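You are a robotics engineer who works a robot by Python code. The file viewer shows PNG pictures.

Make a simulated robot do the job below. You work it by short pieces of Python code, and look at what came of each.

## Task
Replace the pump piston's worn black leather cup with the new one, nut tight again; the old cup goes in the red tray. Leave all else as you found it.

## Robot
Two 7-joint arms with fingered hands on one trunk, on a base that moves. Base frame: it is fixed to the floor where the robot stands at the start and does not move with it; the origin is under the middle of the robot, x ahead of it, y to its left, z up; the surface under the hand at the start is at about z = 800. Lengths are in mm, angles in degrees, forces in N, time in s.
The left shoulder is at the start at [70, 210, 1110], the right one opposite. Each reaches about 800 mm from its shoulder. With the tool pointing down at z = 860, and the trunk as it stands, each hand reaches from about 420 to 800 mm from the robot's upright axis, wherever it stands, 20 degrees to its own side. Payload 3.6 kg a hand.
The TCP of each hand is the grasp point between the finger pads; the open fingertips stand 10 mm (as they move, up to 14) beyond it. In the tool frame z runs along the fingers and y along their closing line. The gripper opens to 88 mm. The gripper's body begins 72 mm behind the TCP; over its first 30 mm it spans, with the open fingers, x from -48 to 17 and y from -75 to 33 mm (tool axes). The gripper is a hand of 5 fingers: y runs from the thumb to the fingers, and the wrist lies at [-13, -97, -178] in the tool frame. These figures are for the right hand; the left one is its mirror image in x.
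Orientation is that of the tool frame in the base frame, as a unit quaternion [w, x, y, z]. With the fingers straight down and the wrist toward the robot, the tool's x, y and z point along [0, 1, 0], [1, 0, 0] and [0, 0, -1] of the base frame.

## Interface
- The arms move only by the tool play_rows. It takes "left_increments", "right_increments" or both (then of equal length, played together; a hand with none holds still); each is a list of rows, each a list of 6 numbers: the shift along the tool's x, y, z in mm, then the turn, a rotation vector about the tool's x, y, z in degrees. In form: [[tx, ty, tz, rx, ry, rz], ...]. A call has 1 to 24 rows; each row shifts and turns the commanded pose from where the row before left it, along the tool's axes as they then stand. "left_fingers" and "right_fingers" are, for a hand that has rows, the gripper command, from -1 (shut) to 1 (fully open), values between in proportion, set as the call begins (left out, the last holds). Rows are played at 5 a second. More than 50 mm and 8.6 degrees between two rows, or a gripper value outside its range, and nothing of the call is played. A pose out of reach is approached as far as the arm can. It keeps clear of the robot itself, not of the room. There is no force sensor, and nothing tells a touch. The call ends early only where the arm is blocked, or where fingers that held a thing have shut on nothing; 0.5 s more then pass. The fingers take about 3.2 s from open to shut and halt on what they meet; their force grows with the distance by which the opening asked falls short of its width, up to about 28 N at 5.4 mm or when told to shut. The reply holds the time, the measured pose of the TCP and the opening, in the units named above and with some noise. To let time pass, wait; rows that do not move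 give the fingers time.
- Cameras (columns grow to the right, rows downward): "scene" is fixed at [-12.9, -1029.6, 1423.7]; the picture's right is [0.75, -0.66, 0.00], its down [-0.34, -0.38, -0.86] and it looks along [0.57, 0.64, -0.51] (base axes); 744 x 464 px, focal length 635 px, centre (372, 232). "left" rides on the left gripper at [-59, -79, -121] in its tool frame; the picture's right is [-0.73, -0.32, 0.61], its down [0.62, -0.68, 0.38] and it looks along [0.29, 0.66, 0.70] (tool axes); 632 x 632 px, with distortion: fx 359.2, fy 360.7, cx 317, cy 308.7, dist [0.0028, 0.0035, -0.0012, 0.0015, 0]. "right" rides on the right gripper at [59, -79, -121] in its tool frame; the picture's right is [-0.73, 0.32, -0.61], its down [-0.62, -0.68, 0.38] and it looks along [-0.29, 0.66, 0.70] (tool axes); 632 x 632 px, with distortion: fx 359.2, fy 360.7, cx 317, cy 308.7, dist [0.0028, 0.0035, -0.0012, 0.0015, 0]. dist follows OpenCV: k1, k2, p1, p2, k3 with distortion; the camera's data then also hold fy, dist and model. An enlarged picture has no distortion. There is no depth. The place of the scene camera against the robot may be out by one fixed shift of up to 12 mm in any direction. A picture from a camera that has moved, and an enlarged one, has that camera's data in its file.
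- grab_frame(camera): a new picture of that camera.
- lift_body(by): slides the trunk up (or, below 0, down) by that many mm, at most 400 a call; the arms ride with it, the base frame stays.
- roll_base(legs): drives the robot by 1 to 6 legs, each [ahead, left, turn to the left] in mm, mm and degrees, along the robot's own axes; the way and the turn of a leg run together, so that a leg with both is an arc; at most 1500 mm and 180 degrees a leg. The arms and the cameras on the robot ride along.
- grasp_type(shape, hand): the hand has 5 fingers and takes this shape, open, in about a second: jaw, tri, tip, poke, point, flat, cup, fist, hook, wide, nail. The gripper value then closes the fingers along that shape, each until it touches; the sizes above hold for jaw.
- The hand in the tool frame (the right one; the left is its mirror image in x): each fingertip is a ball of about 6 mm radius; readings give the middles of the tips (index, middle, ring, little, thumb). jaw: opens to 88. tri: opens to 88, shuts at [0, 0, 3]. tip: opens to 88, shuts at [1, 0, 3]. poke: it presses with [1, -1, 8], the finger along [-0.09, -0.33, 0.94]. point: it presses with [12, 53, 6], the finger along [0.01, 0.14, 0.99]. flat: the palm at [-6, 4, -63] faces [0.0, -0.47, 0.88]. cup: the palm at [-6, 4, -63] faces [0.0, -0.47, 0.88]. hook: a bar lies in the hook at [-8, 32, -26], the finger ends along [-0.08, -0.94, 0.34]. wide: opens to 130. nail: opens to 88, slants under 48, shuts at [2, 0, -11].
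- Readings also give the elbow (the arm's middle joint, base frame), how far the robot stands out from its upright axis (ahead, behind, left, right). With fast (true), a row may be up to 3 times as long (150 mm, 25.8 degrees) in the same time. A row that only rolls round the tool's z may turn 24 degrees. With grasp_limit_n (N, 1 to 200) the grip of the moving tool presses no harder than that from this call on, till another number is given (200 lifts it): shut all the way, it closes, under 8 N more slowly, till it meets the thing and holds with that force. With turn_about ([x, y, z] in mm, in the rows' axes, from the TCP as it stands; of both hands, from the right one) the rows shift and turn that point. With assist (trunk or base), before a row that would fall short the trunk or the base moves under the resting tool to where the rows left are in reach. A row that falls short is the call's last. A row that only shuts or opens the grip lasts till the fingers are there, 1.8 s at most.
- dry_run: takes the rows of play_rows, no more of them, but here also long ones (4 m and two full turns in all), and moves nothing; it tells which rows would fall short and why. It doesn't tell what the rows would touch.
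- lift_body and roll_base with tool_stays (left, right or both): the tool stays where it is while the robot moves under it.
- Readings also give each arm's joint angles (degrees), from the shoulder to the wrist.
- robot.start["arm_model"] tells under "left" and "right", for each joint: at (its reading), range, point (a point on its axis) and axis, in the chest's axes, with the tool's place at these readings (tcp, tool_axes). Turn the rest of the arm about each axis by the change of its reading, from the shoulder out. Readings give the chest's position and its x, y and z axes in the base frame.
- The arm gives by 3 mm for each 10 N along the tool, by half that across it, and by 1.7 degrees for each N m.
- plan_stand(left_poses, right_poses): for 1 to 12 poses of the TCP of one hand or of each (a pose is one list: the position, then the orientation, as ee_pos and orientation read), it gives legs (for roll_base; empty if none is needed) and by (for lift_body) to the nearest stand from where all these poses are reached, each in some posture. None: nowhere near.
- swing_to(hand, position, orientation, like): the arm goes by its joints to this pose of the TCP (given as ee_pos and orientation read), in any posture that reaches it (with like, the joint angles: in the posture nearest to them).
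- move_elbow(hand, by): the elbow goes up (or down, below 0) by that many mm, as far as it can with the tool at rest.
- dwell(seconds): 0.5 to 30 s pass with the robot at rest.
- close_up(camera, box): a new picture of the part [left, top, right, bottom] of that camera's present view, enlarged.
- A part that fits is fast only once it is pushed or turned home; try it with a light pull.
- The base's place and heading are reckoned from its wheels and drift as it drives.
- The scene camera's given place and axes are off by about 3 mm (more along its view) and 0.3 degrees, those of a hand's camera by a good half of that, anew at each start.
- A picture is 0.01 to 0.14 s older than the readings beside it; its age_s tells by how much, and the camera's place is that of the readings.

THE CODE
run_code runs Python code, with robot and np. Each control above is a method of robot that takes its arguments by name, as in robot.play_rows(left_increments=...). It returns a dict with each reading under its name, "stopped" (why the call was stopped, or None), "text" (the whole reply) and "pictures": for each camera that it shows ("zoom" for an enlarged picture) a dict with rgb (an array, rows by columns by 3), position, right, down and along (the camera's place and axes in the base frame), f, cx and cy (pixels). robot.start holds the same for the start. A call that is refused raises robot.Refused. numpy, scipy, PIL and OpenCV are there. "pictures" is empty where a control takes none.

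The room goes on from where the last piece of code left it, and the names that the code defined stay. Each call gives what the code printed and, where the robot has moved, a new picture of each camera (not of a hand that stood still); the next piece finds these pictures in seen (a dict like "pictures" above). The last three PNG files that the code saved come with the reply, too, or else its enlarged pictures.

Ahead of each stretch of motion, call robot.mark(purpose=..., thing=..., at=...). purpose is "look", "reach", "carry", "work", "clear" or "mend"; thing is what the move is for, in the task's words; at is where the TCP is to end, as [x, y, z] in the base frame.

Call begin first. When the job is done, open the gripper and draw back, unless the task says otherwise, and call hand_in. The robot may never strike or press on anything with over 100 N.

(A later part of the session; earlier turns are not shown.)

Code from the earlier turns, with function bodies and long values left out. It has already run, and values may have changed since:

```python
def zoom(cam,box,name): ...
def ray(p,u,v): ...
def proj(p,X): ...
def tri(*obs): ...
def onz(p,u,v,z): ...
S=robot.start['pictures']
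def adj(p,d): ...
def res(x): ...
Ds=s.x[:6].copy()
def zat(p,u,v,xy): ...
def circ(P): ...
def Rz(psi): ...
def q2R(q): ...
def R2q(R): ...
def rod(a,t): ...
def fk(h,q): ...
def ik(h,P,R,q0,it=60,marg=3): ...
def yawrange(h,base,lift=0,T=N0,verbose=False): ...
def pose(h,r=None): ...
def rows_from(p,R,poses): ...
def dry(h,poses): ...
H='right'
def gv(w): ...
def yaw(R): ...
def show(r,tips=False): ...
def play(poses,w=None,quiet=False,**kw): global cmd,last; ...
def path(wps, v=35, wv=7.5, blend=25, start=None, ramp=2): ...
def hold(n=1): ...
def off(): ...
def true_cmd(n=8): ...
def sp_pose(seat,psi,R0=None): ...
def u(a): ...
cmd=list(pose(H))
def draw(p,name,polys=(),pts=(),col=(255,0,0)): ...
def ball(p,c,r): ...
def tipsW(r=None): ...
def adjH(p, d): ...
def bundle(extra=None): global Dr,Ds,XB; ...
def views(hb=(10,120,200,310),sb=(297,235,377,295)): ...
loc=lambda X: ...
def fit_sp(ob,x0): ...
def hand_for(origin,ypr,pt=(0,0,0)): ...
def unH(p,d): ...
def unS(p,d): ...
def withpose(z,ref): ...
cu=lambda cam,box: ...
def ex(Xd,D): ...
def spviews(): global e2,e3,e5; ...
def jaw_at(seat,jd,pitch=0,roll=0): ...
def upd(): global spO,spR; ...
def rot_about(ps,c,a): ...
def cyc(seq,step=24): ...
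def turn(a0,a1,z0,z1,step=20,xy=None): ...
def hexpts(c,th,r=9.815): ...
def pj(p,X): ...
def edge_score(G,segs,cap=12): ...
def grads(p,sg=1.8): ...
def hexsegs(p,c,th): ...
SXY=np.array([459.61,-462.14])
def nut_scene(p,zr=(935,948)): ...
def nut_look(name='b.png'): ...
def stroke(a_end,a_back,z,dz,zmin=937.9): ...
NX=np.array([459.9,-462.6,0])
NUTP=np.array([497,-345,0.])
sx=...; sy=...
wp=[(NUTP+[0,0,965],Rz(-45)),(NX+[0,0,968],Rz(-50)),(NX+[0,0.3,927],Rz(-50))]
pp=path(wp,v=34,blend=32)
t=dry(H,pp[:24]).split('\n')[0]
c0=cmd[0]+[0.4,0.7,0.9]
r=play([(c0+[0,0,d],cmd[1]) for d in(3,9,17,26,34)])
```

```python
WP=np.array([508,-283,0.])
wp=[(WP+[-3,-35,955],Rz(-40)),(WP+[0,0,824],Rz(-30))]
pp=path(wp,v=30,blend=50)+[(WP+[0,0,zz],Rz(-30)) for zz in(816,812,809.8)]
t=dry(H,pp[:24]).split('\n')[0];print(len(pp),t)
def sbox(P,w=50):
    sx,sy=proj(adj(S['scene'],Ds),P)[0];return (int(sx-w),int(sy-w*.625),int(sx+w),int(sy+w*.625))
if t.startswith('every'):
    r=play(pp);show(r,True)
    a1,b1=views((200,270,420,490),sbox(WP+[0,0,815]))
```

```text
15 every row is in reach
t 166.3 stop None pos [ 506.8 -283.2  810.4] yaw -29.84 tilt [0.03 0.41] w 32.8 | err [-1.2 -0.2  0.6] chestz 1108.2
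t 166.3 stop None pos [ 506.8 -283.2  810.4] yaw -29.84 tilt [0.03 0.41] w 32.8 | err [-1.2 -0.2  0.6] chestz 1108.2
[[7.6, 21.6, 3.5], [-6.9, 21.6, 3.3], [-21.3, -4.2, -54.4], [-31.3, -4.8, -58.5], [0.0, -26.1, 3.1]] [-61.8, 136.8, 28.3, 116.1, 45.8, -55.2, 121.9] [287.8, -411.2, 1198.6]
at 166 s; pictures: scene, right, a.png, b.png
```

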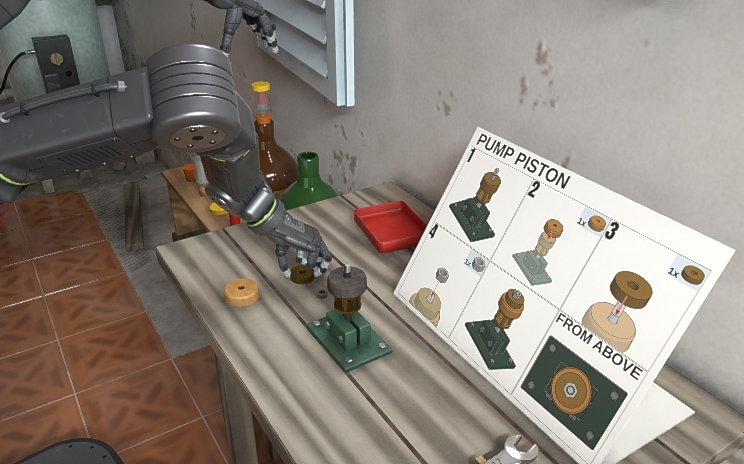

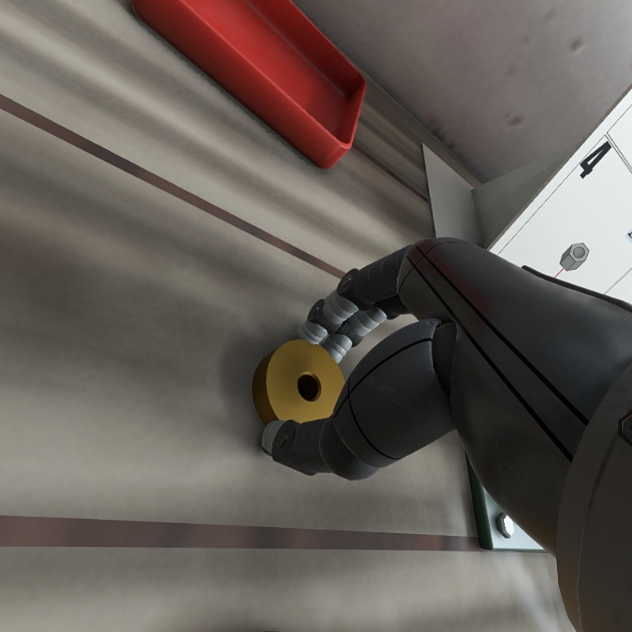

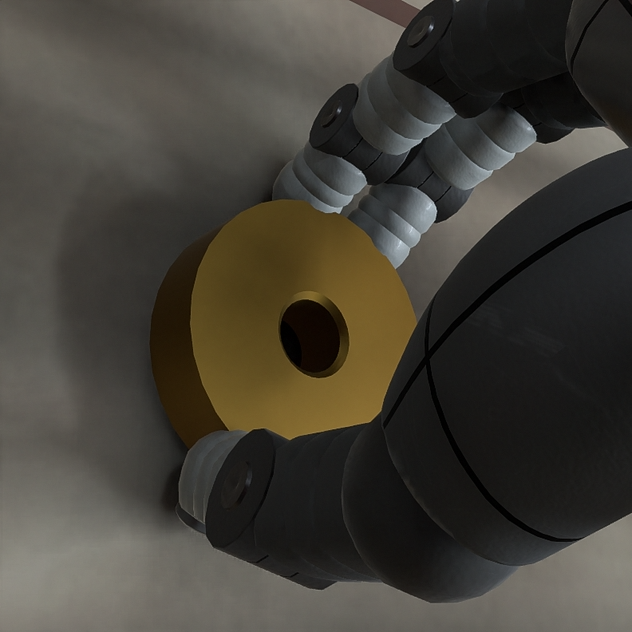

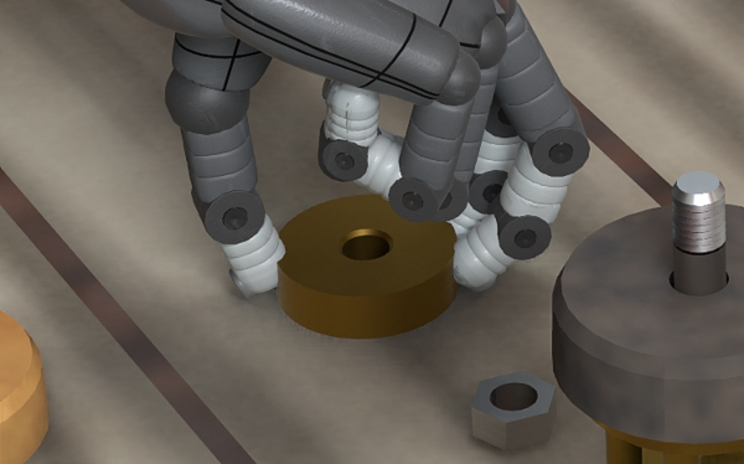

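```python
robot.mark(purpose='clear',thing='brass washer',at=[508,-283,900])
r=play(hold(1),w=52);wash_rel=pose(H)
wA=adjH(cu('right',[200,270,420,490]),Dr);wB=adj(cu('scene',list(sbox(WP+[0,0,815]))),Ds)
wp=[(WP+[0,0,900],Rz(-32)),(NX+[10,40,975],Rz(-45)),(NX+[0,0.5,960],Rz(-45)),(NX+[0.3,0.7,910],Rz(-45))]
pp=path(wp,v=34,blend=35)
t=dry(H,pp[:24]).split('\n')[0];print(len(pp),t)
if t.startswith('every'):
    robot.mark(purpose='reach',thing='old cup',at=[460,-462,909.5])
    r=play(pp,w=72);show(r,True)
    a1,b1=views((190,260,430,500),(297,238,397,300))
```

```text
t 167.9 stop None pos [ 507.2 -282.4  810. ] yaw -29.84 tilt [0.03 0.41] w 53.2 | err [-0.8  0.6  0.2] chestz 1108.1
12 every row is in reach
t 170.8 stop None pos [ 460.3 -463.4  910. ] yaw -44.72 tilt [-0.21 -0.09] w 73.5 | err [ 0.1 -1.5  0. ] chestz 1110.2
t 170.8 stop None pos [ 460.3 -463.4  910. ] yaw -44.72 tilt [-0.21 -0.09] w 73.5 | err [ 0.1 -1.5  0. ] chestz 1110.2
[[7.9, 42.0, 4.1], [-7.0, 42.1, 2.8], [-21.3, -5.6, -46.2], [-30.6, -6.8, -52.2], [-0.1, -43.0, 3.0]] [-17.0, 105.7, 3.3, 116.4, 57.8, -64.4, 88.3] [122.0, -505.4, 1182.5]
at 171 s; pictures: scene, right, a.png, b.png
```

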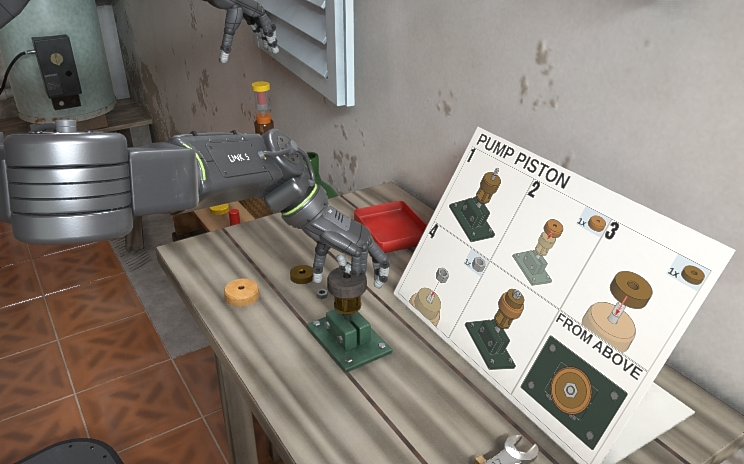

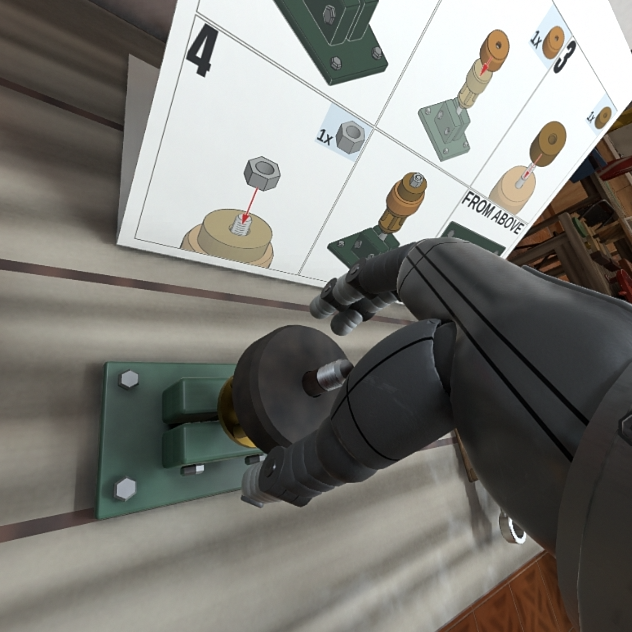

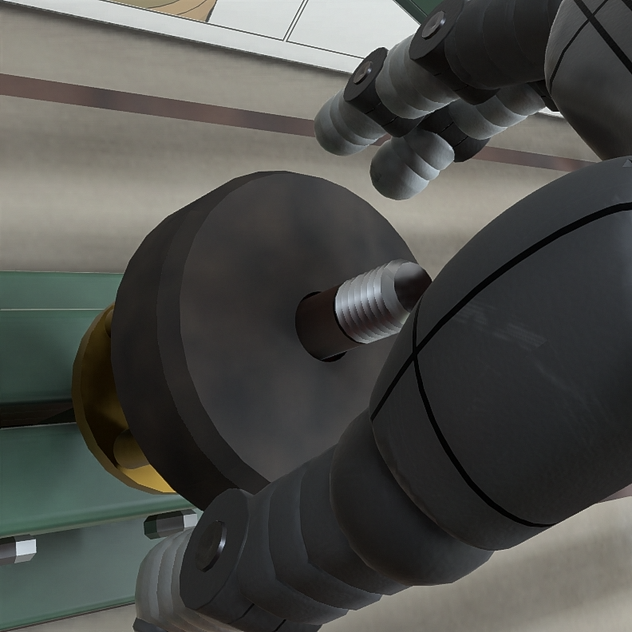

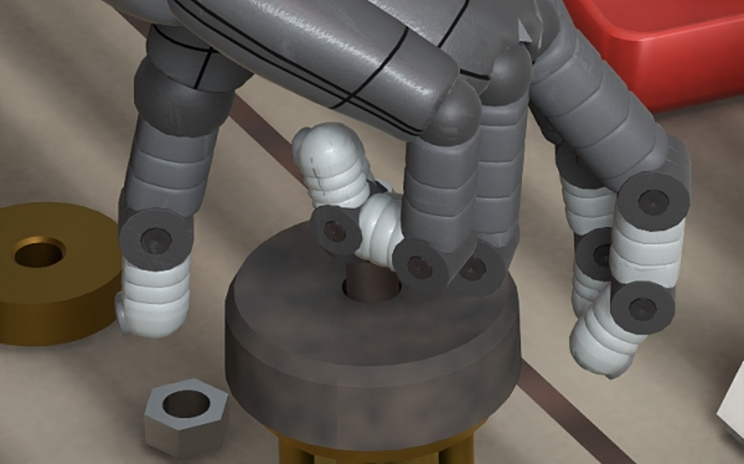

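```python
c0=cmd[0]+[-0.2,0.7,0]
r=play([(c0,cmd[1])]*5,w=0,grasp_limit_n=12);show(r,True)
cup_grip=pose(H)
robot.mark(purpose='carry',thing='old cup to the red tray',at=[722,-262,814])
r=play([(c0+[0,0,d],cmd[1]) for d in(2,6,12,20,29,40,52)]);show(r,True)
a1,b1=views((170,260,430,520),(287,222,407,297))
```

```text
t 173.1 stop None pos [ 459.8 -461.8  910.7] yaw -44.72 tilt [-0.21 -0.09] w 47.9 | err [-0.2 -0.6  0.7] chestz 1110.2
t 173.1 stop None pos [ 459.8 -461.8  910.7] yaw -44.72 tilt [-0.21 -0.09] w 47.9 | err [-0.2 -0.6  0.7] chestz 1110.2
[[7.3, 27.6, 2.6], [-7.0, 29.1, 3.5], [-21.0, -5.8, -51.8], [-31.1, -5.4, -57.5], [-0.5, -32.8, 2.8]] [-17.2, 105.8, 3.5, 116.5, 57.8, -64.4, 88.5] [122.0, -505.4, 1182.5]
t 175.0 stop None pos [ 460.6 -461.4  961.9] yaw -44.72 tilt [-0.21 -0.09] w 48.0 | err [ 0.6 -0.2 -0.1] chestz 1110.2
t 175.0 stop None pos [ 460.6 -461.4  961.9] yaw -44.72 tilt [-0.21 -0.09] w 48.0 | err [ 0.6 -0.2 -0.1] chestz 1110.2
[[8.3, 27.9, 3.3], [-7.0, 29.1, 3.5], [-21.9, -3.9, -55.3], [-30.3, -4.0, -59.4], [-0.5, -32.8, 2.8]] [-7.7, 107.0, 2.5, 116.5, 65.1, -69.0, 82.5] [111.2, -501.9, 1197.3]
at 175 s; pictures: scene, right, a.png, b.png
```

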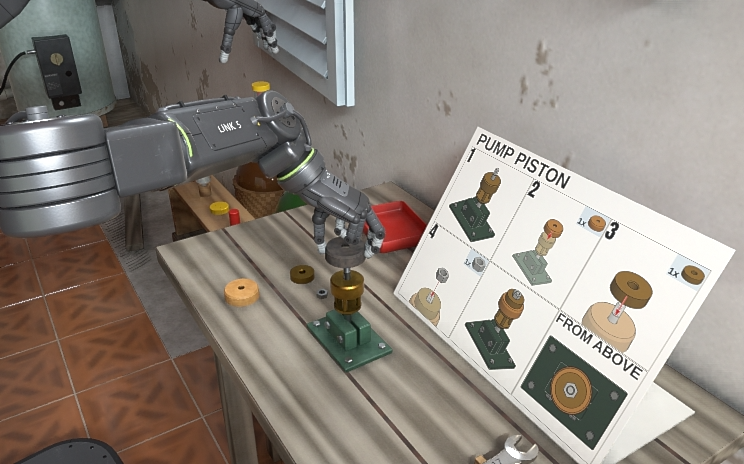

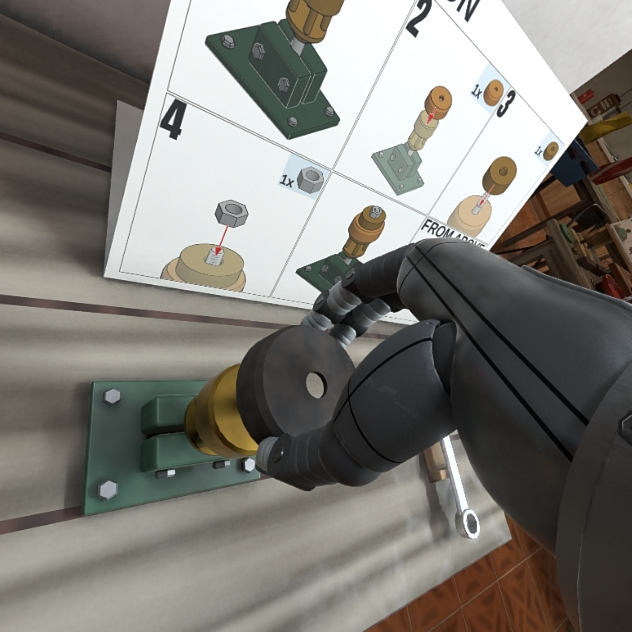

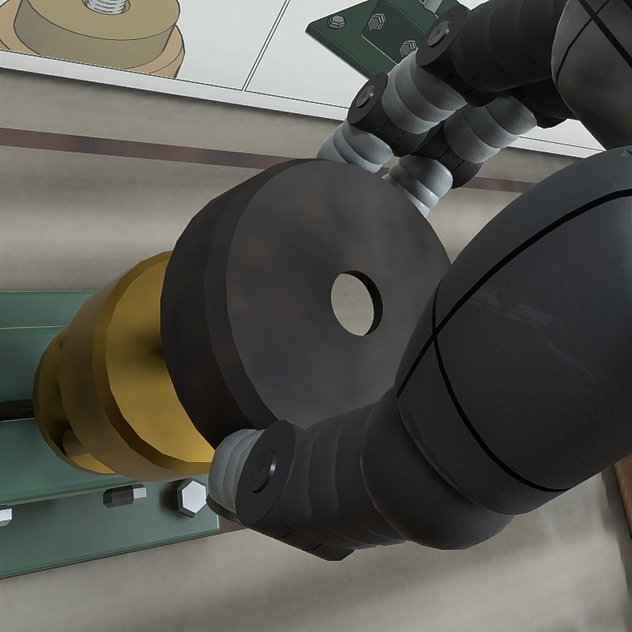

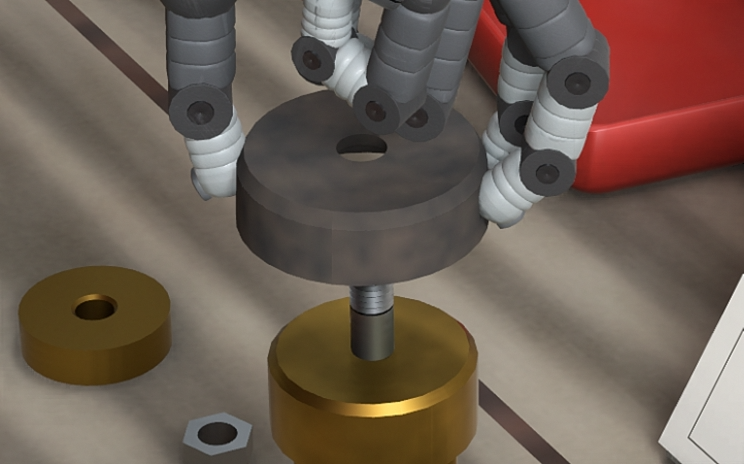

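```python
TP=np.array([726,-268,0.])
wp=[(np.array([560,-335,935.]),Rz(-12)),(TP+[0,0,880],Rz(15)),(TP+[0,0,842],Rz(15))]
pp=path(wp,v=34,blend=45)
t=dry(H,pp[:23]+[(TP+[0,0,813],Rz(15))]).split('\n')[0];print(len(pp),t)
if t.startswith('every'):
    robot.mark(purpose='carry',thing='old cup to the red tray',at=[726,-268,813])
    r=play(pp);show(r,True)
    a1,b1=views((120,220,480,580),sbox(TP+[0,0,825],60))
    trim=np.array([XB[k] for k in('tr1','tr2','tr3','tr4','tr1')]);draw(a1,'a.png',[trim]);draw(b1,'b.png',[trim]);print(trim)
```

```text
14 right hand would fall short: row 11, 12, 13, 14, 15 (row 11: joint 1, 2 at its end (1 is at the shoulder); short by 20.0 mm and 4.0 degrees; another posture of the arm reaches the last pose; with assist the robot looks for a place from which the rows are in reach)
at 175 s; pictures: scene
```

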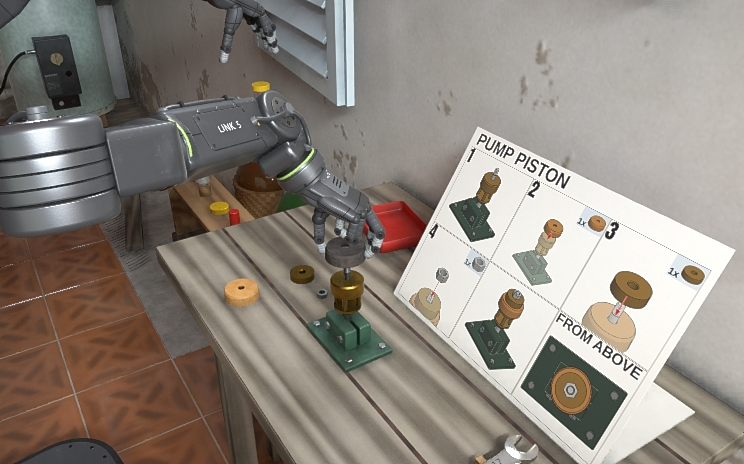

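```python
CP=np.array([400,-260.3,0.])
cands={}
for nm,mid,am,ae in [('a',(500,-400,945),40,15),('b',(520,-380,900),30,15),('c',(510,-370,880),10,10),('d',(490,-420,955),55,20),('e',(520,-380,890),45,25),('f',(510,-380,900),20,10)]:
    wp=[(np.array(mid,float),Rz(am)),(TP+[-10,0,875],Rz(ae)),(TP+[0,0,842],Rz(ae))]
    pp=path(wp,v=36,wv=8.3,blend=35);cands[nm]=pp
    print(nm,len(pp),dry(H,pp[:23]+[(TP+[0,0,813],Rz(ae))]).split('\n')[0][:200])
```

```text
a 20 every row is in reach
b 18 right hand would fall short: row 15, 16, 17, 18, 19 (row 15: joint 1, 2 at its end (1 is at the shoulder); short by 10.0 mm and 1.0 degrees; another posture of the arm reaches the last pose; with assi
c 16 right hand would fall short: row 13, 14, 15, 16, 17 (row 13: joint 1, 2 at its end (1 is at the shoulder); short by 7.0 mm and 0.0 degrees; another posture of the arm reaches the last pose; with assis
d 23 every row is in reach
e 20 right hand would fall short: row 17, 18, 19, 20, 21 (row 17: joint 1, 2, 5 at its end (1 is at the shoulder); short by 22.0 mm and 2.0 degrees; another posture of the arm reaches the last pose; with a
f 17 right hand would fall short: row 14, 15, 16, 17, 18 (row 14: joint 1, 2 at its end (1 is at the shoulder); short by 5.0 mm and 0.0 degrees; another posture of the arm reaches the last pose; with assis
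at 175 s; pictures: scene
```

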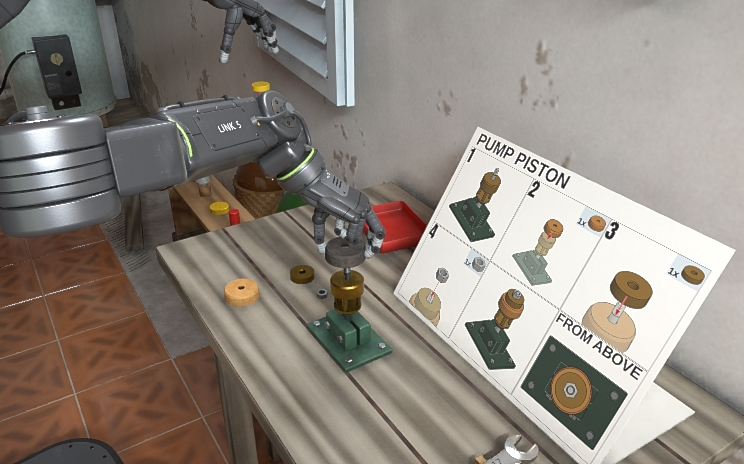

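```python
wp=[(np.array([498,-402,955.]),Rz(42)),(TP+[-10,0,878],Rz(15)),(TP+[0,0,842],Rz(15))]
pp=path(wp,v=36,wv=8.3,blend=35)
t=dry(H,pp[:23]+[(TP+[0,0,813],Rz(15))]).split('\n')[0];print(len(pp),t)
if t.startswith('every'):
    robot.mark(purpose='carry',thing='old cup to the red tray',at=[726,-268,813])
    r=play(pp);show(r,True)
    a1,b1=views((120,220,480,580),sbox(TP+[0,0,825],60))
    trim=np.array([XB[k] for k in('tr1','tr2','tr3','tr4','tr1')]);draw(a1,'a.png',[trim]);draw(b1,'b.png',[trim]);print(trim)
```

```text
21 every row is in reach
t 180.1 stop None pos [ 727.3 -266.9  844.2] yaw 15.11 tilt [ 0.02 -0.16] w 48.0 | err [1.3 1.1 2.2] chestz 1110.3
t 180.1 stop None pos [ 727.3 -266.9  844.2] yaw 15.11 tilt [ 0.02 -0.16] w 48.0 | err [1.3 1.1 2.2] chestz 1110.3
[[8.3, 27.9, 3.3], [-7.0, 29.1, 3.5], [-21.9, -3.9, -55.3], [-30.3, -4.0, -59.4], [-0.5, -32.8, 2.8]] [65.2, 23.8, -40.8, 43.7, 52.0, -60.1, -9.4] [341.4, -319.5, 1007.9]
[[ 700.85 -191.23  827.75]
 [ 797.3  -223.72  827.16]
 [ 752.58 -348.86  825.9 ]
 [ 656.33 -316.94  827.6 ]
 [ 700.85 -191.23  827.75]]
at 180 s; pictures: scene, right, a.png, b.png
```

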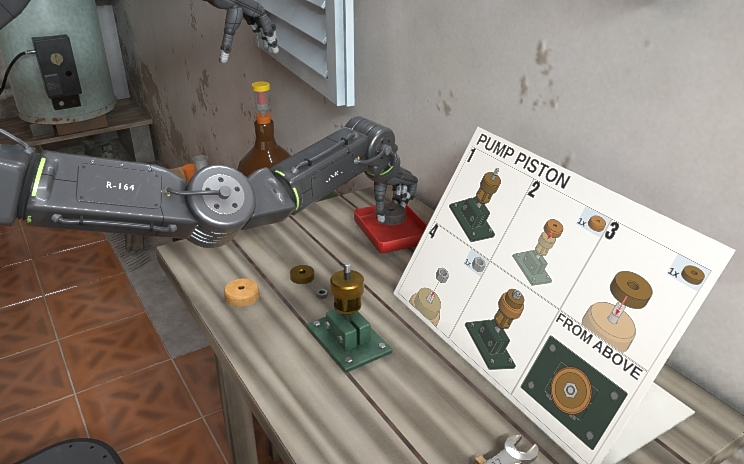

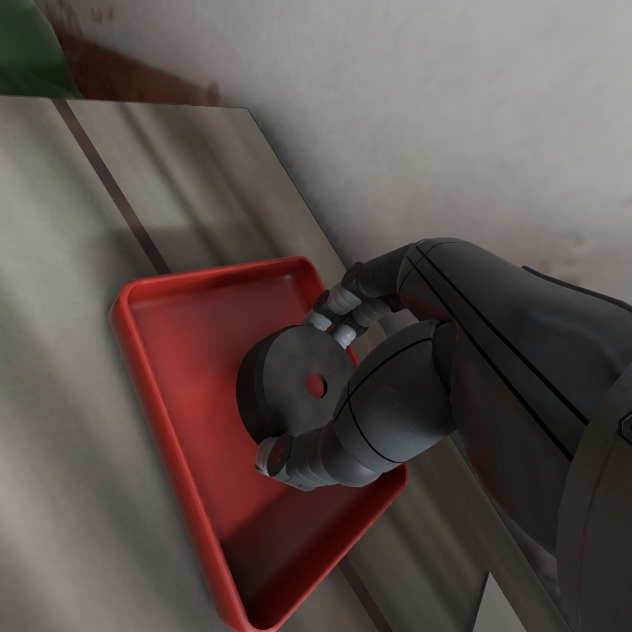

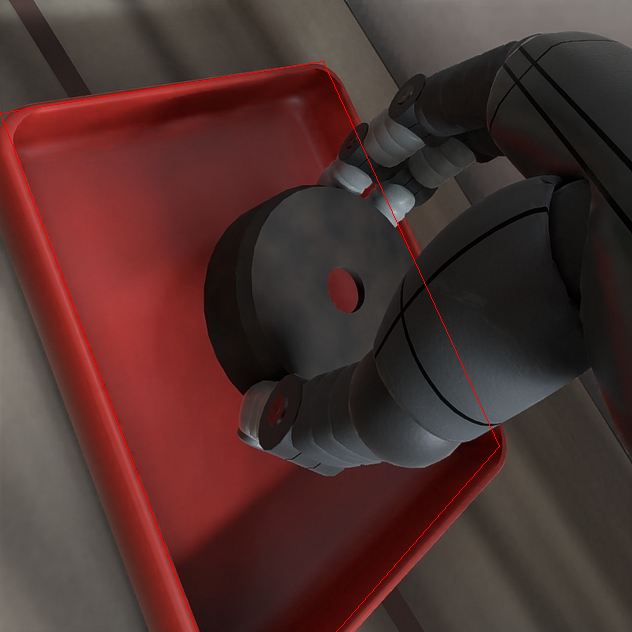

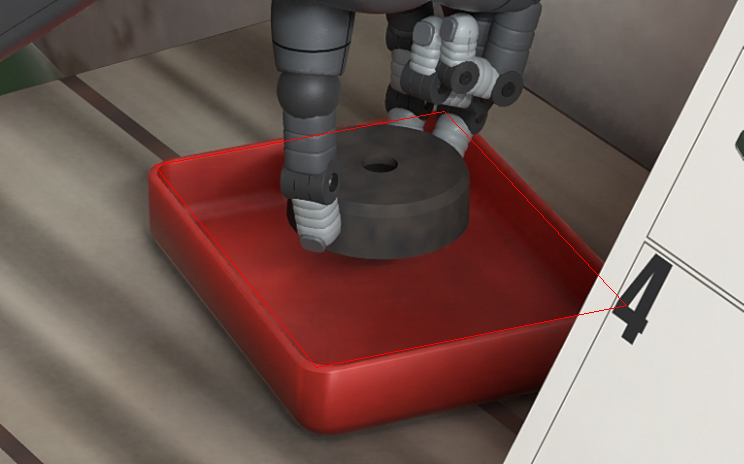

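```python
r=play([(TP+[0,-1,zz],Rz(15)) for zz in(836,827,819,815,813.2)]);show(r,True)
robot.mark(purpose='clear',thing='old cup',at=[726,-268,870])
r=play(hold(1),w=62)
a1,b1=views((120,220,480,580),sbox(TP+[0,0,825],60))
for ac in(30,15,0):
  for ap in (0,-25):
    wp=[(TP+[0,0,880],Rz(15)),(CP+[20,0,875],Rz(ac)),(CP+[0,0,830],Rz(ac))]
    pp=path(wp,v=40,blend=35)
    nx=[(CP+[0,0,811],Rz(ac)),(CP+[5,-10,860],Rz(ac)),(CP+[25,-70,920],Rz(ac)),(CP+[45,-140,960],Rz((ac+ap)/2)),(NX+[0,0,962],Rz(ap)),(NX+[0,0,910],Rz(ap))]
    print(ac,ap,len(pp),dry(H,pp+nx).split('\n')[0][:200])
```

```text
t 181.4 stop None pos [ 726.9 -266.5  816.9] yaw 14.95 tilt [ 0.11 -0.23] w 48.0 | err [0.9 2.5 3.7] chestz 1109.2
t 181.4 stop None pos [ 726.9 -266.5  816.9] yaw 14.95 tilt [ 0.11 -0.23] w 48.0 | err [0.9 2.5 3.7] chestz 1109.2
[[8.3, 27.9, 3.3], [-7.0, 29.1, 3.5], [-21.9, -3.9, -55.3], [-30.3, -4.0, -59.4], [0.4, -32.9, 3.0]] [63.8, 22.3, -40.4, 39.6, 52.2, -56.2, -11.9] [340.1, -307.0, 1000.8]
t 183.1 stop None pos [ 726.  -268.1  814.5] yaw 14.95 tilt [ 0.04 -0.32] w 63.2 | err [0.  0.9 1.3] chestz 1109.3
30 0 13 every row is in reach
30 -25 13 every row is in reach
15 0 13 every row is in reach
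15 -25 13 every row is in reach
0 0 13 every row is in reach
0 -25 13 every row is in reach
at 183 s; pictures: scene, right, a.png, b.png
```

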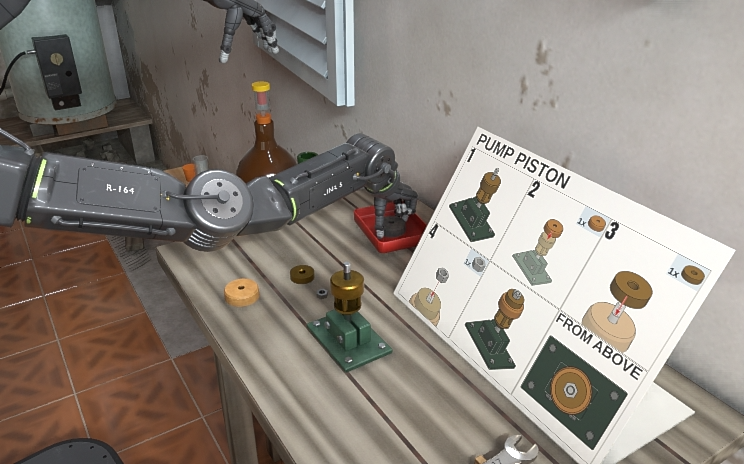

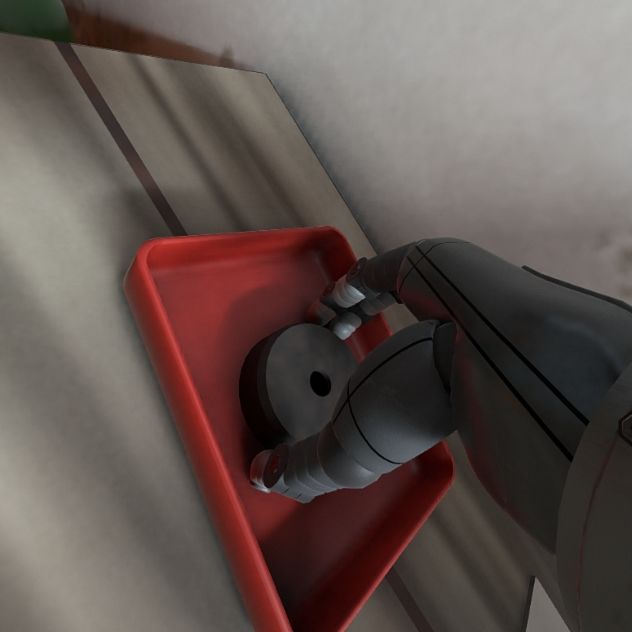

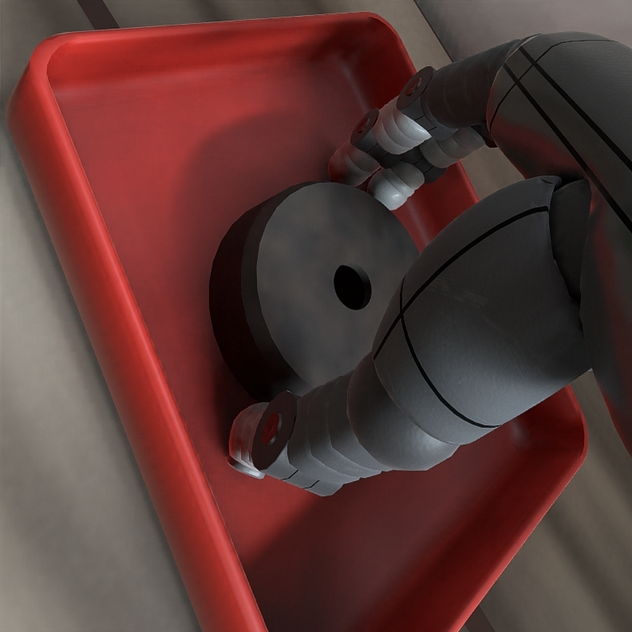

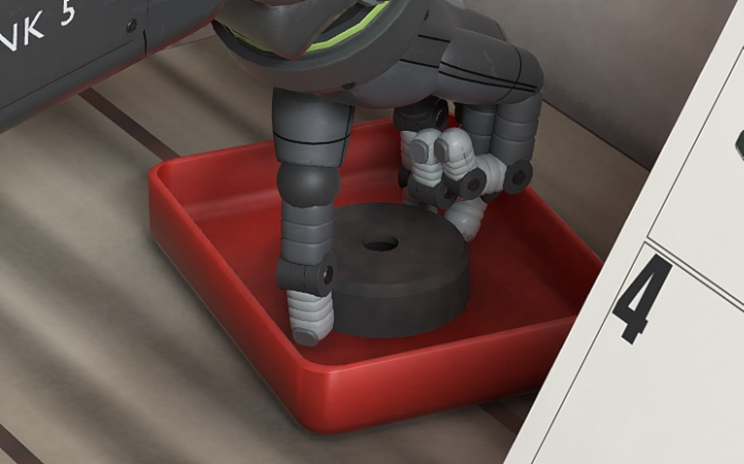

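```python
tc=true_cmd();print(tc-cmd[0]);cmd[0]=tc
wp=[(TP+[0,0,880],Rz(15)),(CP+[6,0,868],Rz(5)),(CP+[0.5,0,818],Rz(5))]
pp=path(wp,v=38,blend=30)+[(CP+[0.5,0,811.5],Rz(5))]
t=dry(H,pp).split('\n')[0];print(len(pp),t)
if t.startswith('every'):
    robot.mark(purpose='reach',thing='new cup',at=[400,-260,811.5])
    r=play(pp,w=74);show(r,True)
    a1,b1=views((170,260,430,520),sbox(CP+[0,0,820],55))
```

```text
[-0.54  0.94  0.19]
14 every row is in reach
t 186.3 stop None pos [ 398.1 -259.5  812. ] yaw 5.11 tilt [0.23 0.25] w 73.6 | err [-2.4  0.8  0.5] chestz 1109.6
t 186.3 stop None pos [ 398.1 -259.5  812. ] yaw 5.11 tilt [0.23 0.25] w 73.6 | err [-2.4  0.8  0.5] chestz 1109.6
[[7.1, 43.1, 1.9], [-7.4, 42.9, 2.7], [-21.4, -5.2, -47.4], [-30.5, -6.9, -52.0], [-1.1, -43.9, 2.9]] [22.3, 78.1, -46.8, 138.0, 32.1, -61.6, 61.9] [117.0, -505.9, 1039.3]
at 186 s; pictures: scene, right, a.png, b.png
```

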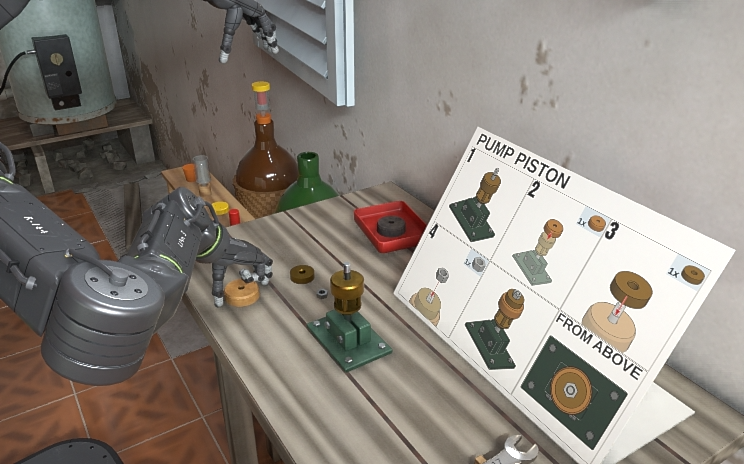

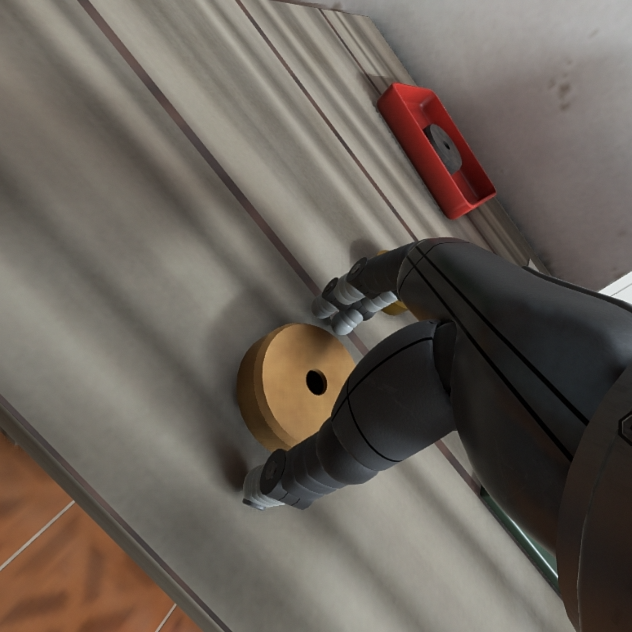

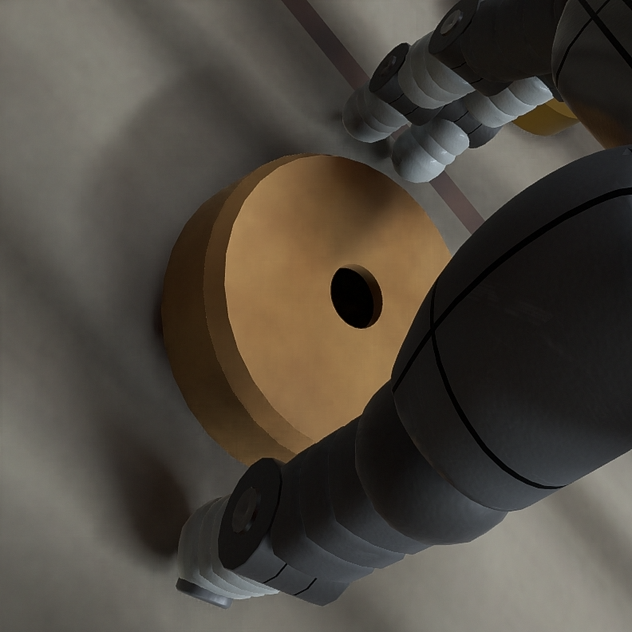

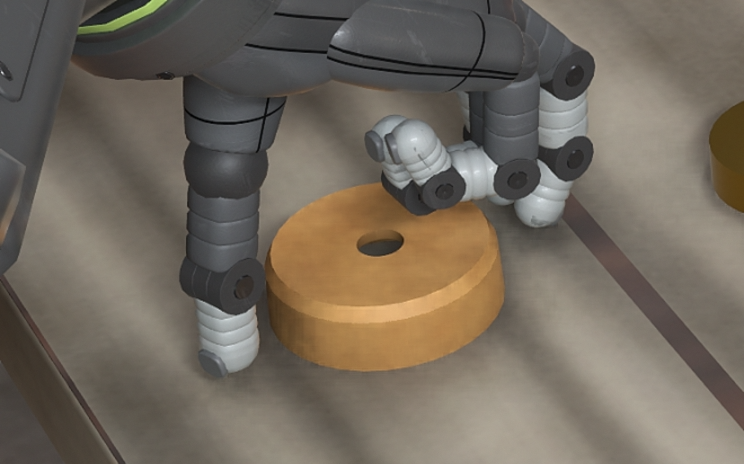

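```python
print(tri((a1,357,296),(b1,380,243)))
c0=cmd[0]+[1.0,-0.5,-0.4]
r=play([(c0,cmd[1])]*5,w=0,grasp_limit_n=12);show(r,True)
wp=[(CP+[2,-2,850],Rz(5)),(CP+[25,-70,930],Rz(0)),(NX+[-4,25,978],Rz(-22)),(NX+[0,0.5,965],Rz(-25)),(NX+[0,0.5,944],Rz(-25))]
pp=path(wp,v=28,blend=30)+[(NX+[0,0.5,940],Rz(-25))]
t=dry(H,pp).split('\n')[0];print(len(pp),t)
print(np.array([p[0] for p in pp[-7:]]))
if t.startswith('every') and 40<r['right_width']<58:
    robot.mark(purpose='carry',thing='new cup onto the piston',at=[460,-462,910])
    r=play(pp);show(r,True)
    a1,b1=views((170,290,390,510),(297,232,397,294))
```

```text
(array([ 398.86, -261.38,  817.8 ]), [0.99, 0.99])
t 187.9 stop None pos [ 401.8 -260.   812.7] yaw 5.11 tilt [0.15 0.17] w 48.2 | err [0.3 0.8 1.6] chestz 1109.6
t 187.9 stop None pos [ 401.8 -260.   812.7] yaw 5.11 tilt [0.15 0.17] w 48.2 | err [0.3 0.8 1.6] chestz 1109.6
[[7.4, 28.6, 2.6], [-7.2, 29.7, 2.3], [-21.3, -5.7, -48.7], [-30.0, -7.2, -52.9], [0.1, -31.8, 2.3]] [22.5, 77.9, -46.7, 137.7, 32.4, -61.6, 61.6] [120.8, -505.6, 1035.9]
15 every row is in reach
[[ 441.38 -387.17  955.44]
 [ 447.99 -410.13  965.71]
 [ 453.83 -431.42  972.98]
 [ 458.81 -455.4   967.84]
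 [ 459.9  -462.1   952.67]
 [ 459.9  -462.1   944.  ]
 [ 459.9  -462.1   940.  ]]
t 191.5 stop None pos [ 461.1 -461.5  939.7] yaw -24.49 tilt [-0.03  0.25] w 46.3 | err [ 1.2  0.6 -0.3] chestz 1110.2
t 191.5 stop None pos [ 461.1 -461.5  939.7] yaw -24.49 tilt [-0.03  0.25] w 46.3 | err [ 1.2  0.6 -0.3] chestz 1110.2
[[7.1, 28.9, 3.7], [-7.2, 29.7, 2.3], [-21.5, -3.6, -54.9], [-30.9, -4.3, -59.0], [0.9, -31.6, 2.3]] [33.4, 94.5, -34.3, 115.3, 63.7, -63.9, 54.9] [85.2, -519.8, 1129.0]
at 191 s; pictures: scene, right, a.png, b.png
```

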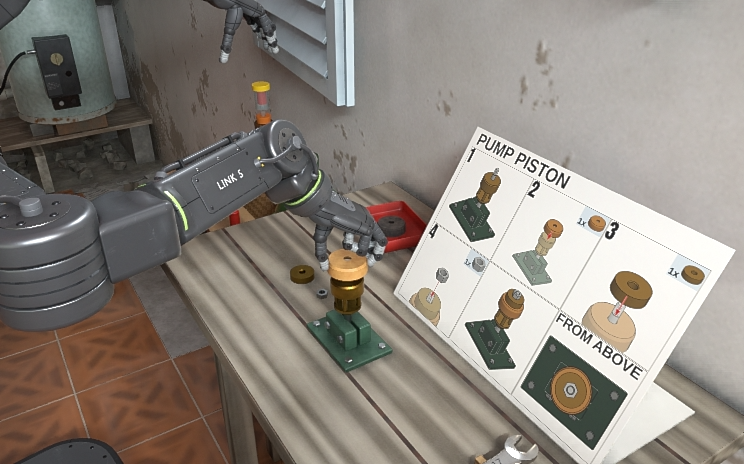

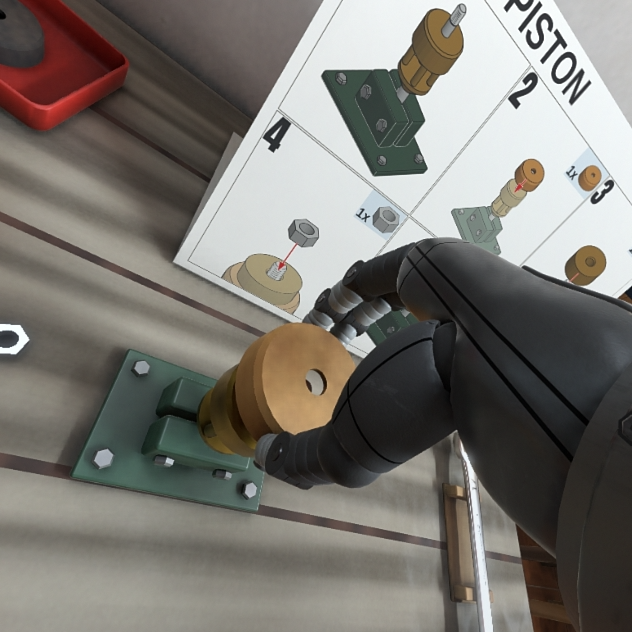

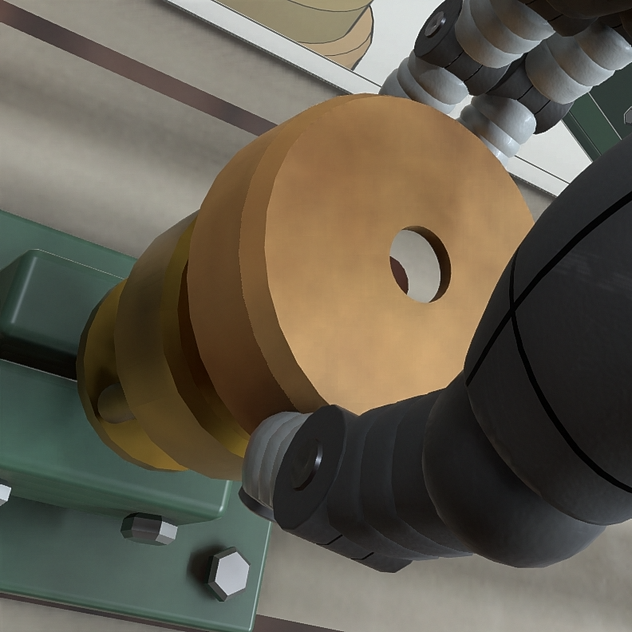

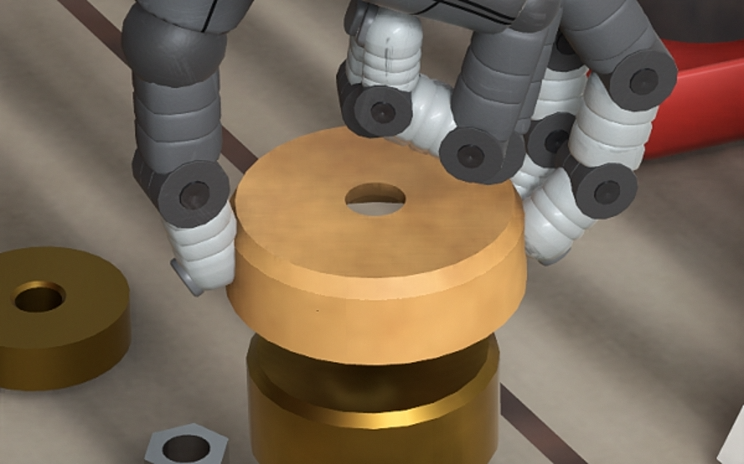

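```python
def circle(c,r,n=60):
    a=np.linspace(0,2*np.pi,n);return np.c_[c[0]+r*np.cos(a),c[1]+r*np.sin(a),np.full(n,c[2])]
hc_,e=tri((a1,420,264),(b1,375.5,199.5));print(hc_,e,hc_[:2]-SXY)
draw(a1,'a.png',[circle(hc_,5.6),circle(hc_,25.3),circle([*SXY,911.3],23.7),circle([*SXY,913.3],22),circle([*SXY,937.8],3.6)])
draw(b1,'b.png',[circle(hc_,5.6),circle(hc_,25.3),circle([*SXY,911.3],23.7),circle([*SXY,913.3],22)])
```

```text
[ 460.6  -462.37  945.24] [0.25, 0.25] [ 0.99 -0.23]
at 191 s; pictures: a.png, b.png
```

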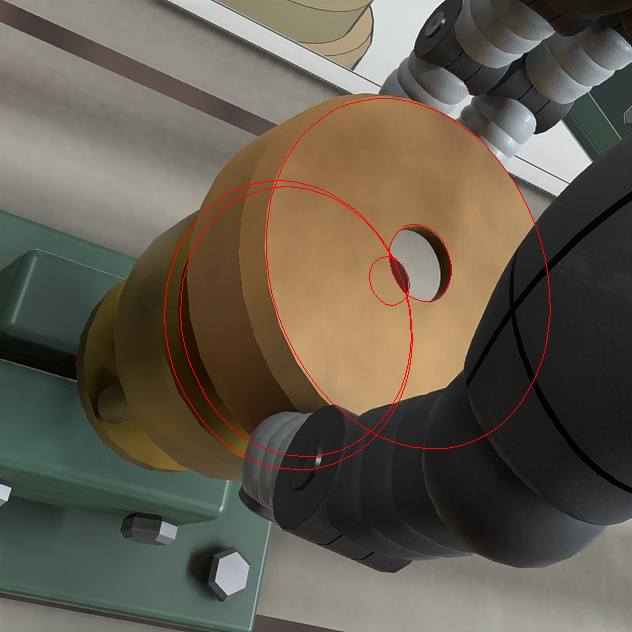

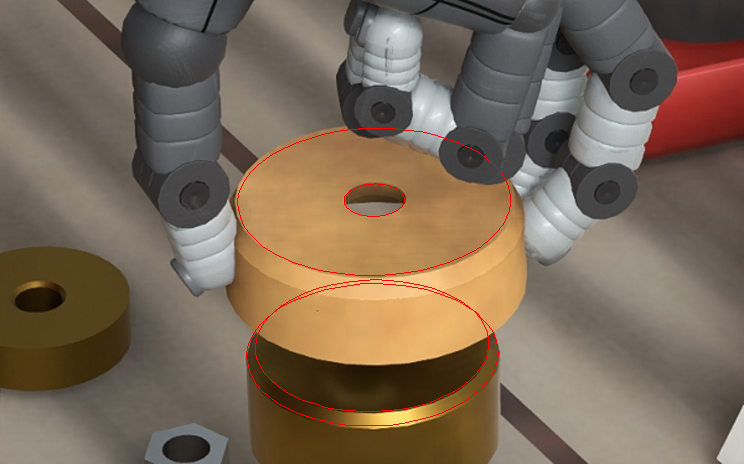

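```python
c0=cmd[0]+[-0.9,0.0,0]
r=play([(c0-[0,0,d],cmd[1]) for d in(1.5,3.5,6,9,12)]);show(r,True)
a1,b1=views((170,290,390,510),(297,238,397,300))
```

```text
t 192.8 stop None pos [ 460.  -463.4  926.8] yaw -24.65 tilt [-0.19  0.29] w 46.3 | err [ 1.  -1.3 -1.2] chestz 1110.2
t 192.8 stop None pos [ 460.  -463.4  926.8] yaw -24.65 tilt [-0.19  0.29] w 46.3 | err [ 1.  -1.3 -1.2] chestz 1110.2
[[7.1, 28.9, 3.7], [-7.2, 29.7, 2.3], [-21.5, -3.6, -54.9], [-30.9, -4.3, -59.0], [0.9, -31.6, 2.3]] [32.5, 94.7, -35.6, 115.3, 62.4, -61.9, 56.1] [87.7, -517.3, 1130.1]
at 193 s; pictures: scene, right, a.png, b.png
```

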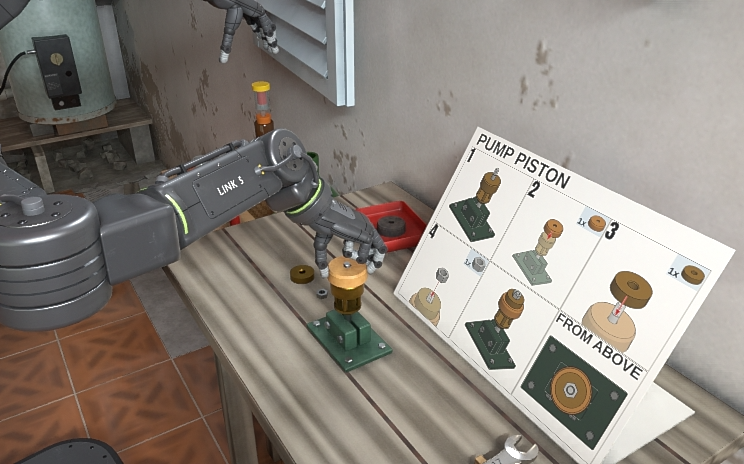

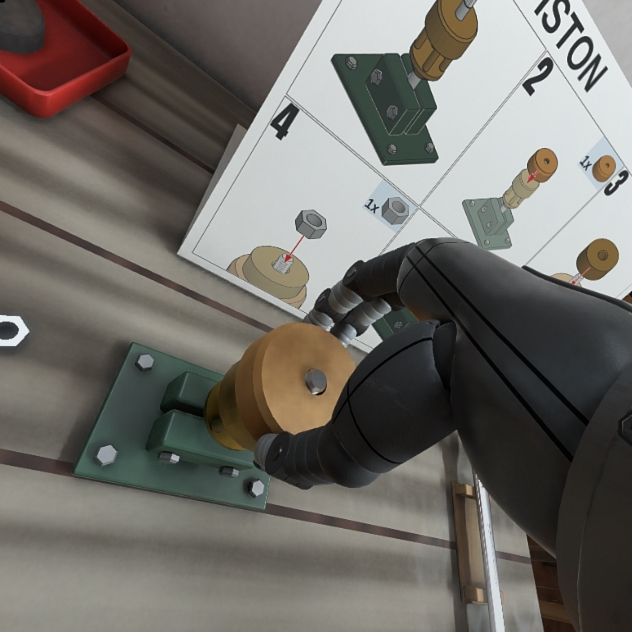

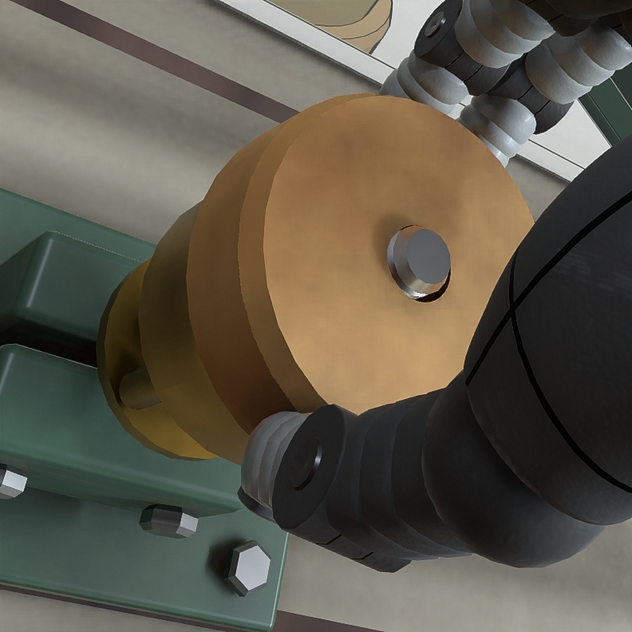

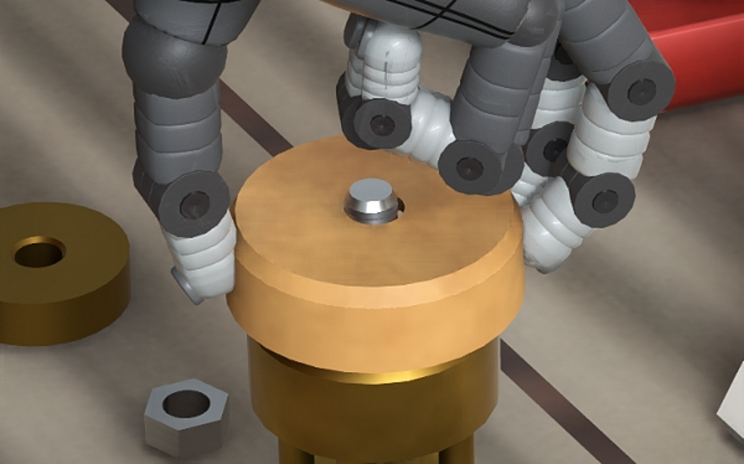

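```python
c0=cmd[0]+[-0.1,0.7,0]
robot.mark(purpose='work',thing='press the new cup home',at=[460,-462,910])
r=play([(c0-[0,0,d],cmd[1]) for d in(2,5,8.5,12,15,17.5,18.8)]);show(r,True)
a1,b1=views((170,290,390,510),(297,244,397,306))
draw(a1,'a.png',[circle([*SXY,916.3],25.3)]);draw(b1,'b.png',[circle([*SXY,916.3],25.3)])
```

```text
t 194.4 stop None pos [ 459.9 -461.7  910.3] yaw -24.65 tilt [-0.03  0.25] w 46.8 | err [ 1.  -0.3  1.1] chestz 1110.2
t 194.4 stop None pos [ 459.9 -461.7  910.3] yaw -24.65 tilt [-0.03  0.25] w 46.8 | err [ 1.  -0.3  1.1] chestz 1110.2
[[7.1, 28.9, 3.7], [-7.1, 29.3, 3.3], [-21.5, -3.6, -54.9], [-30.9, -4.3, -59.0], [0.5, -32.6, 3.2]] [31.0, 94.3, -37.4, 115.4, 59.8, -59.7, 58.0] [84.7, -522.0, 1125.9]
at 194 s; pictures: scene, right, a.png, b.png
```

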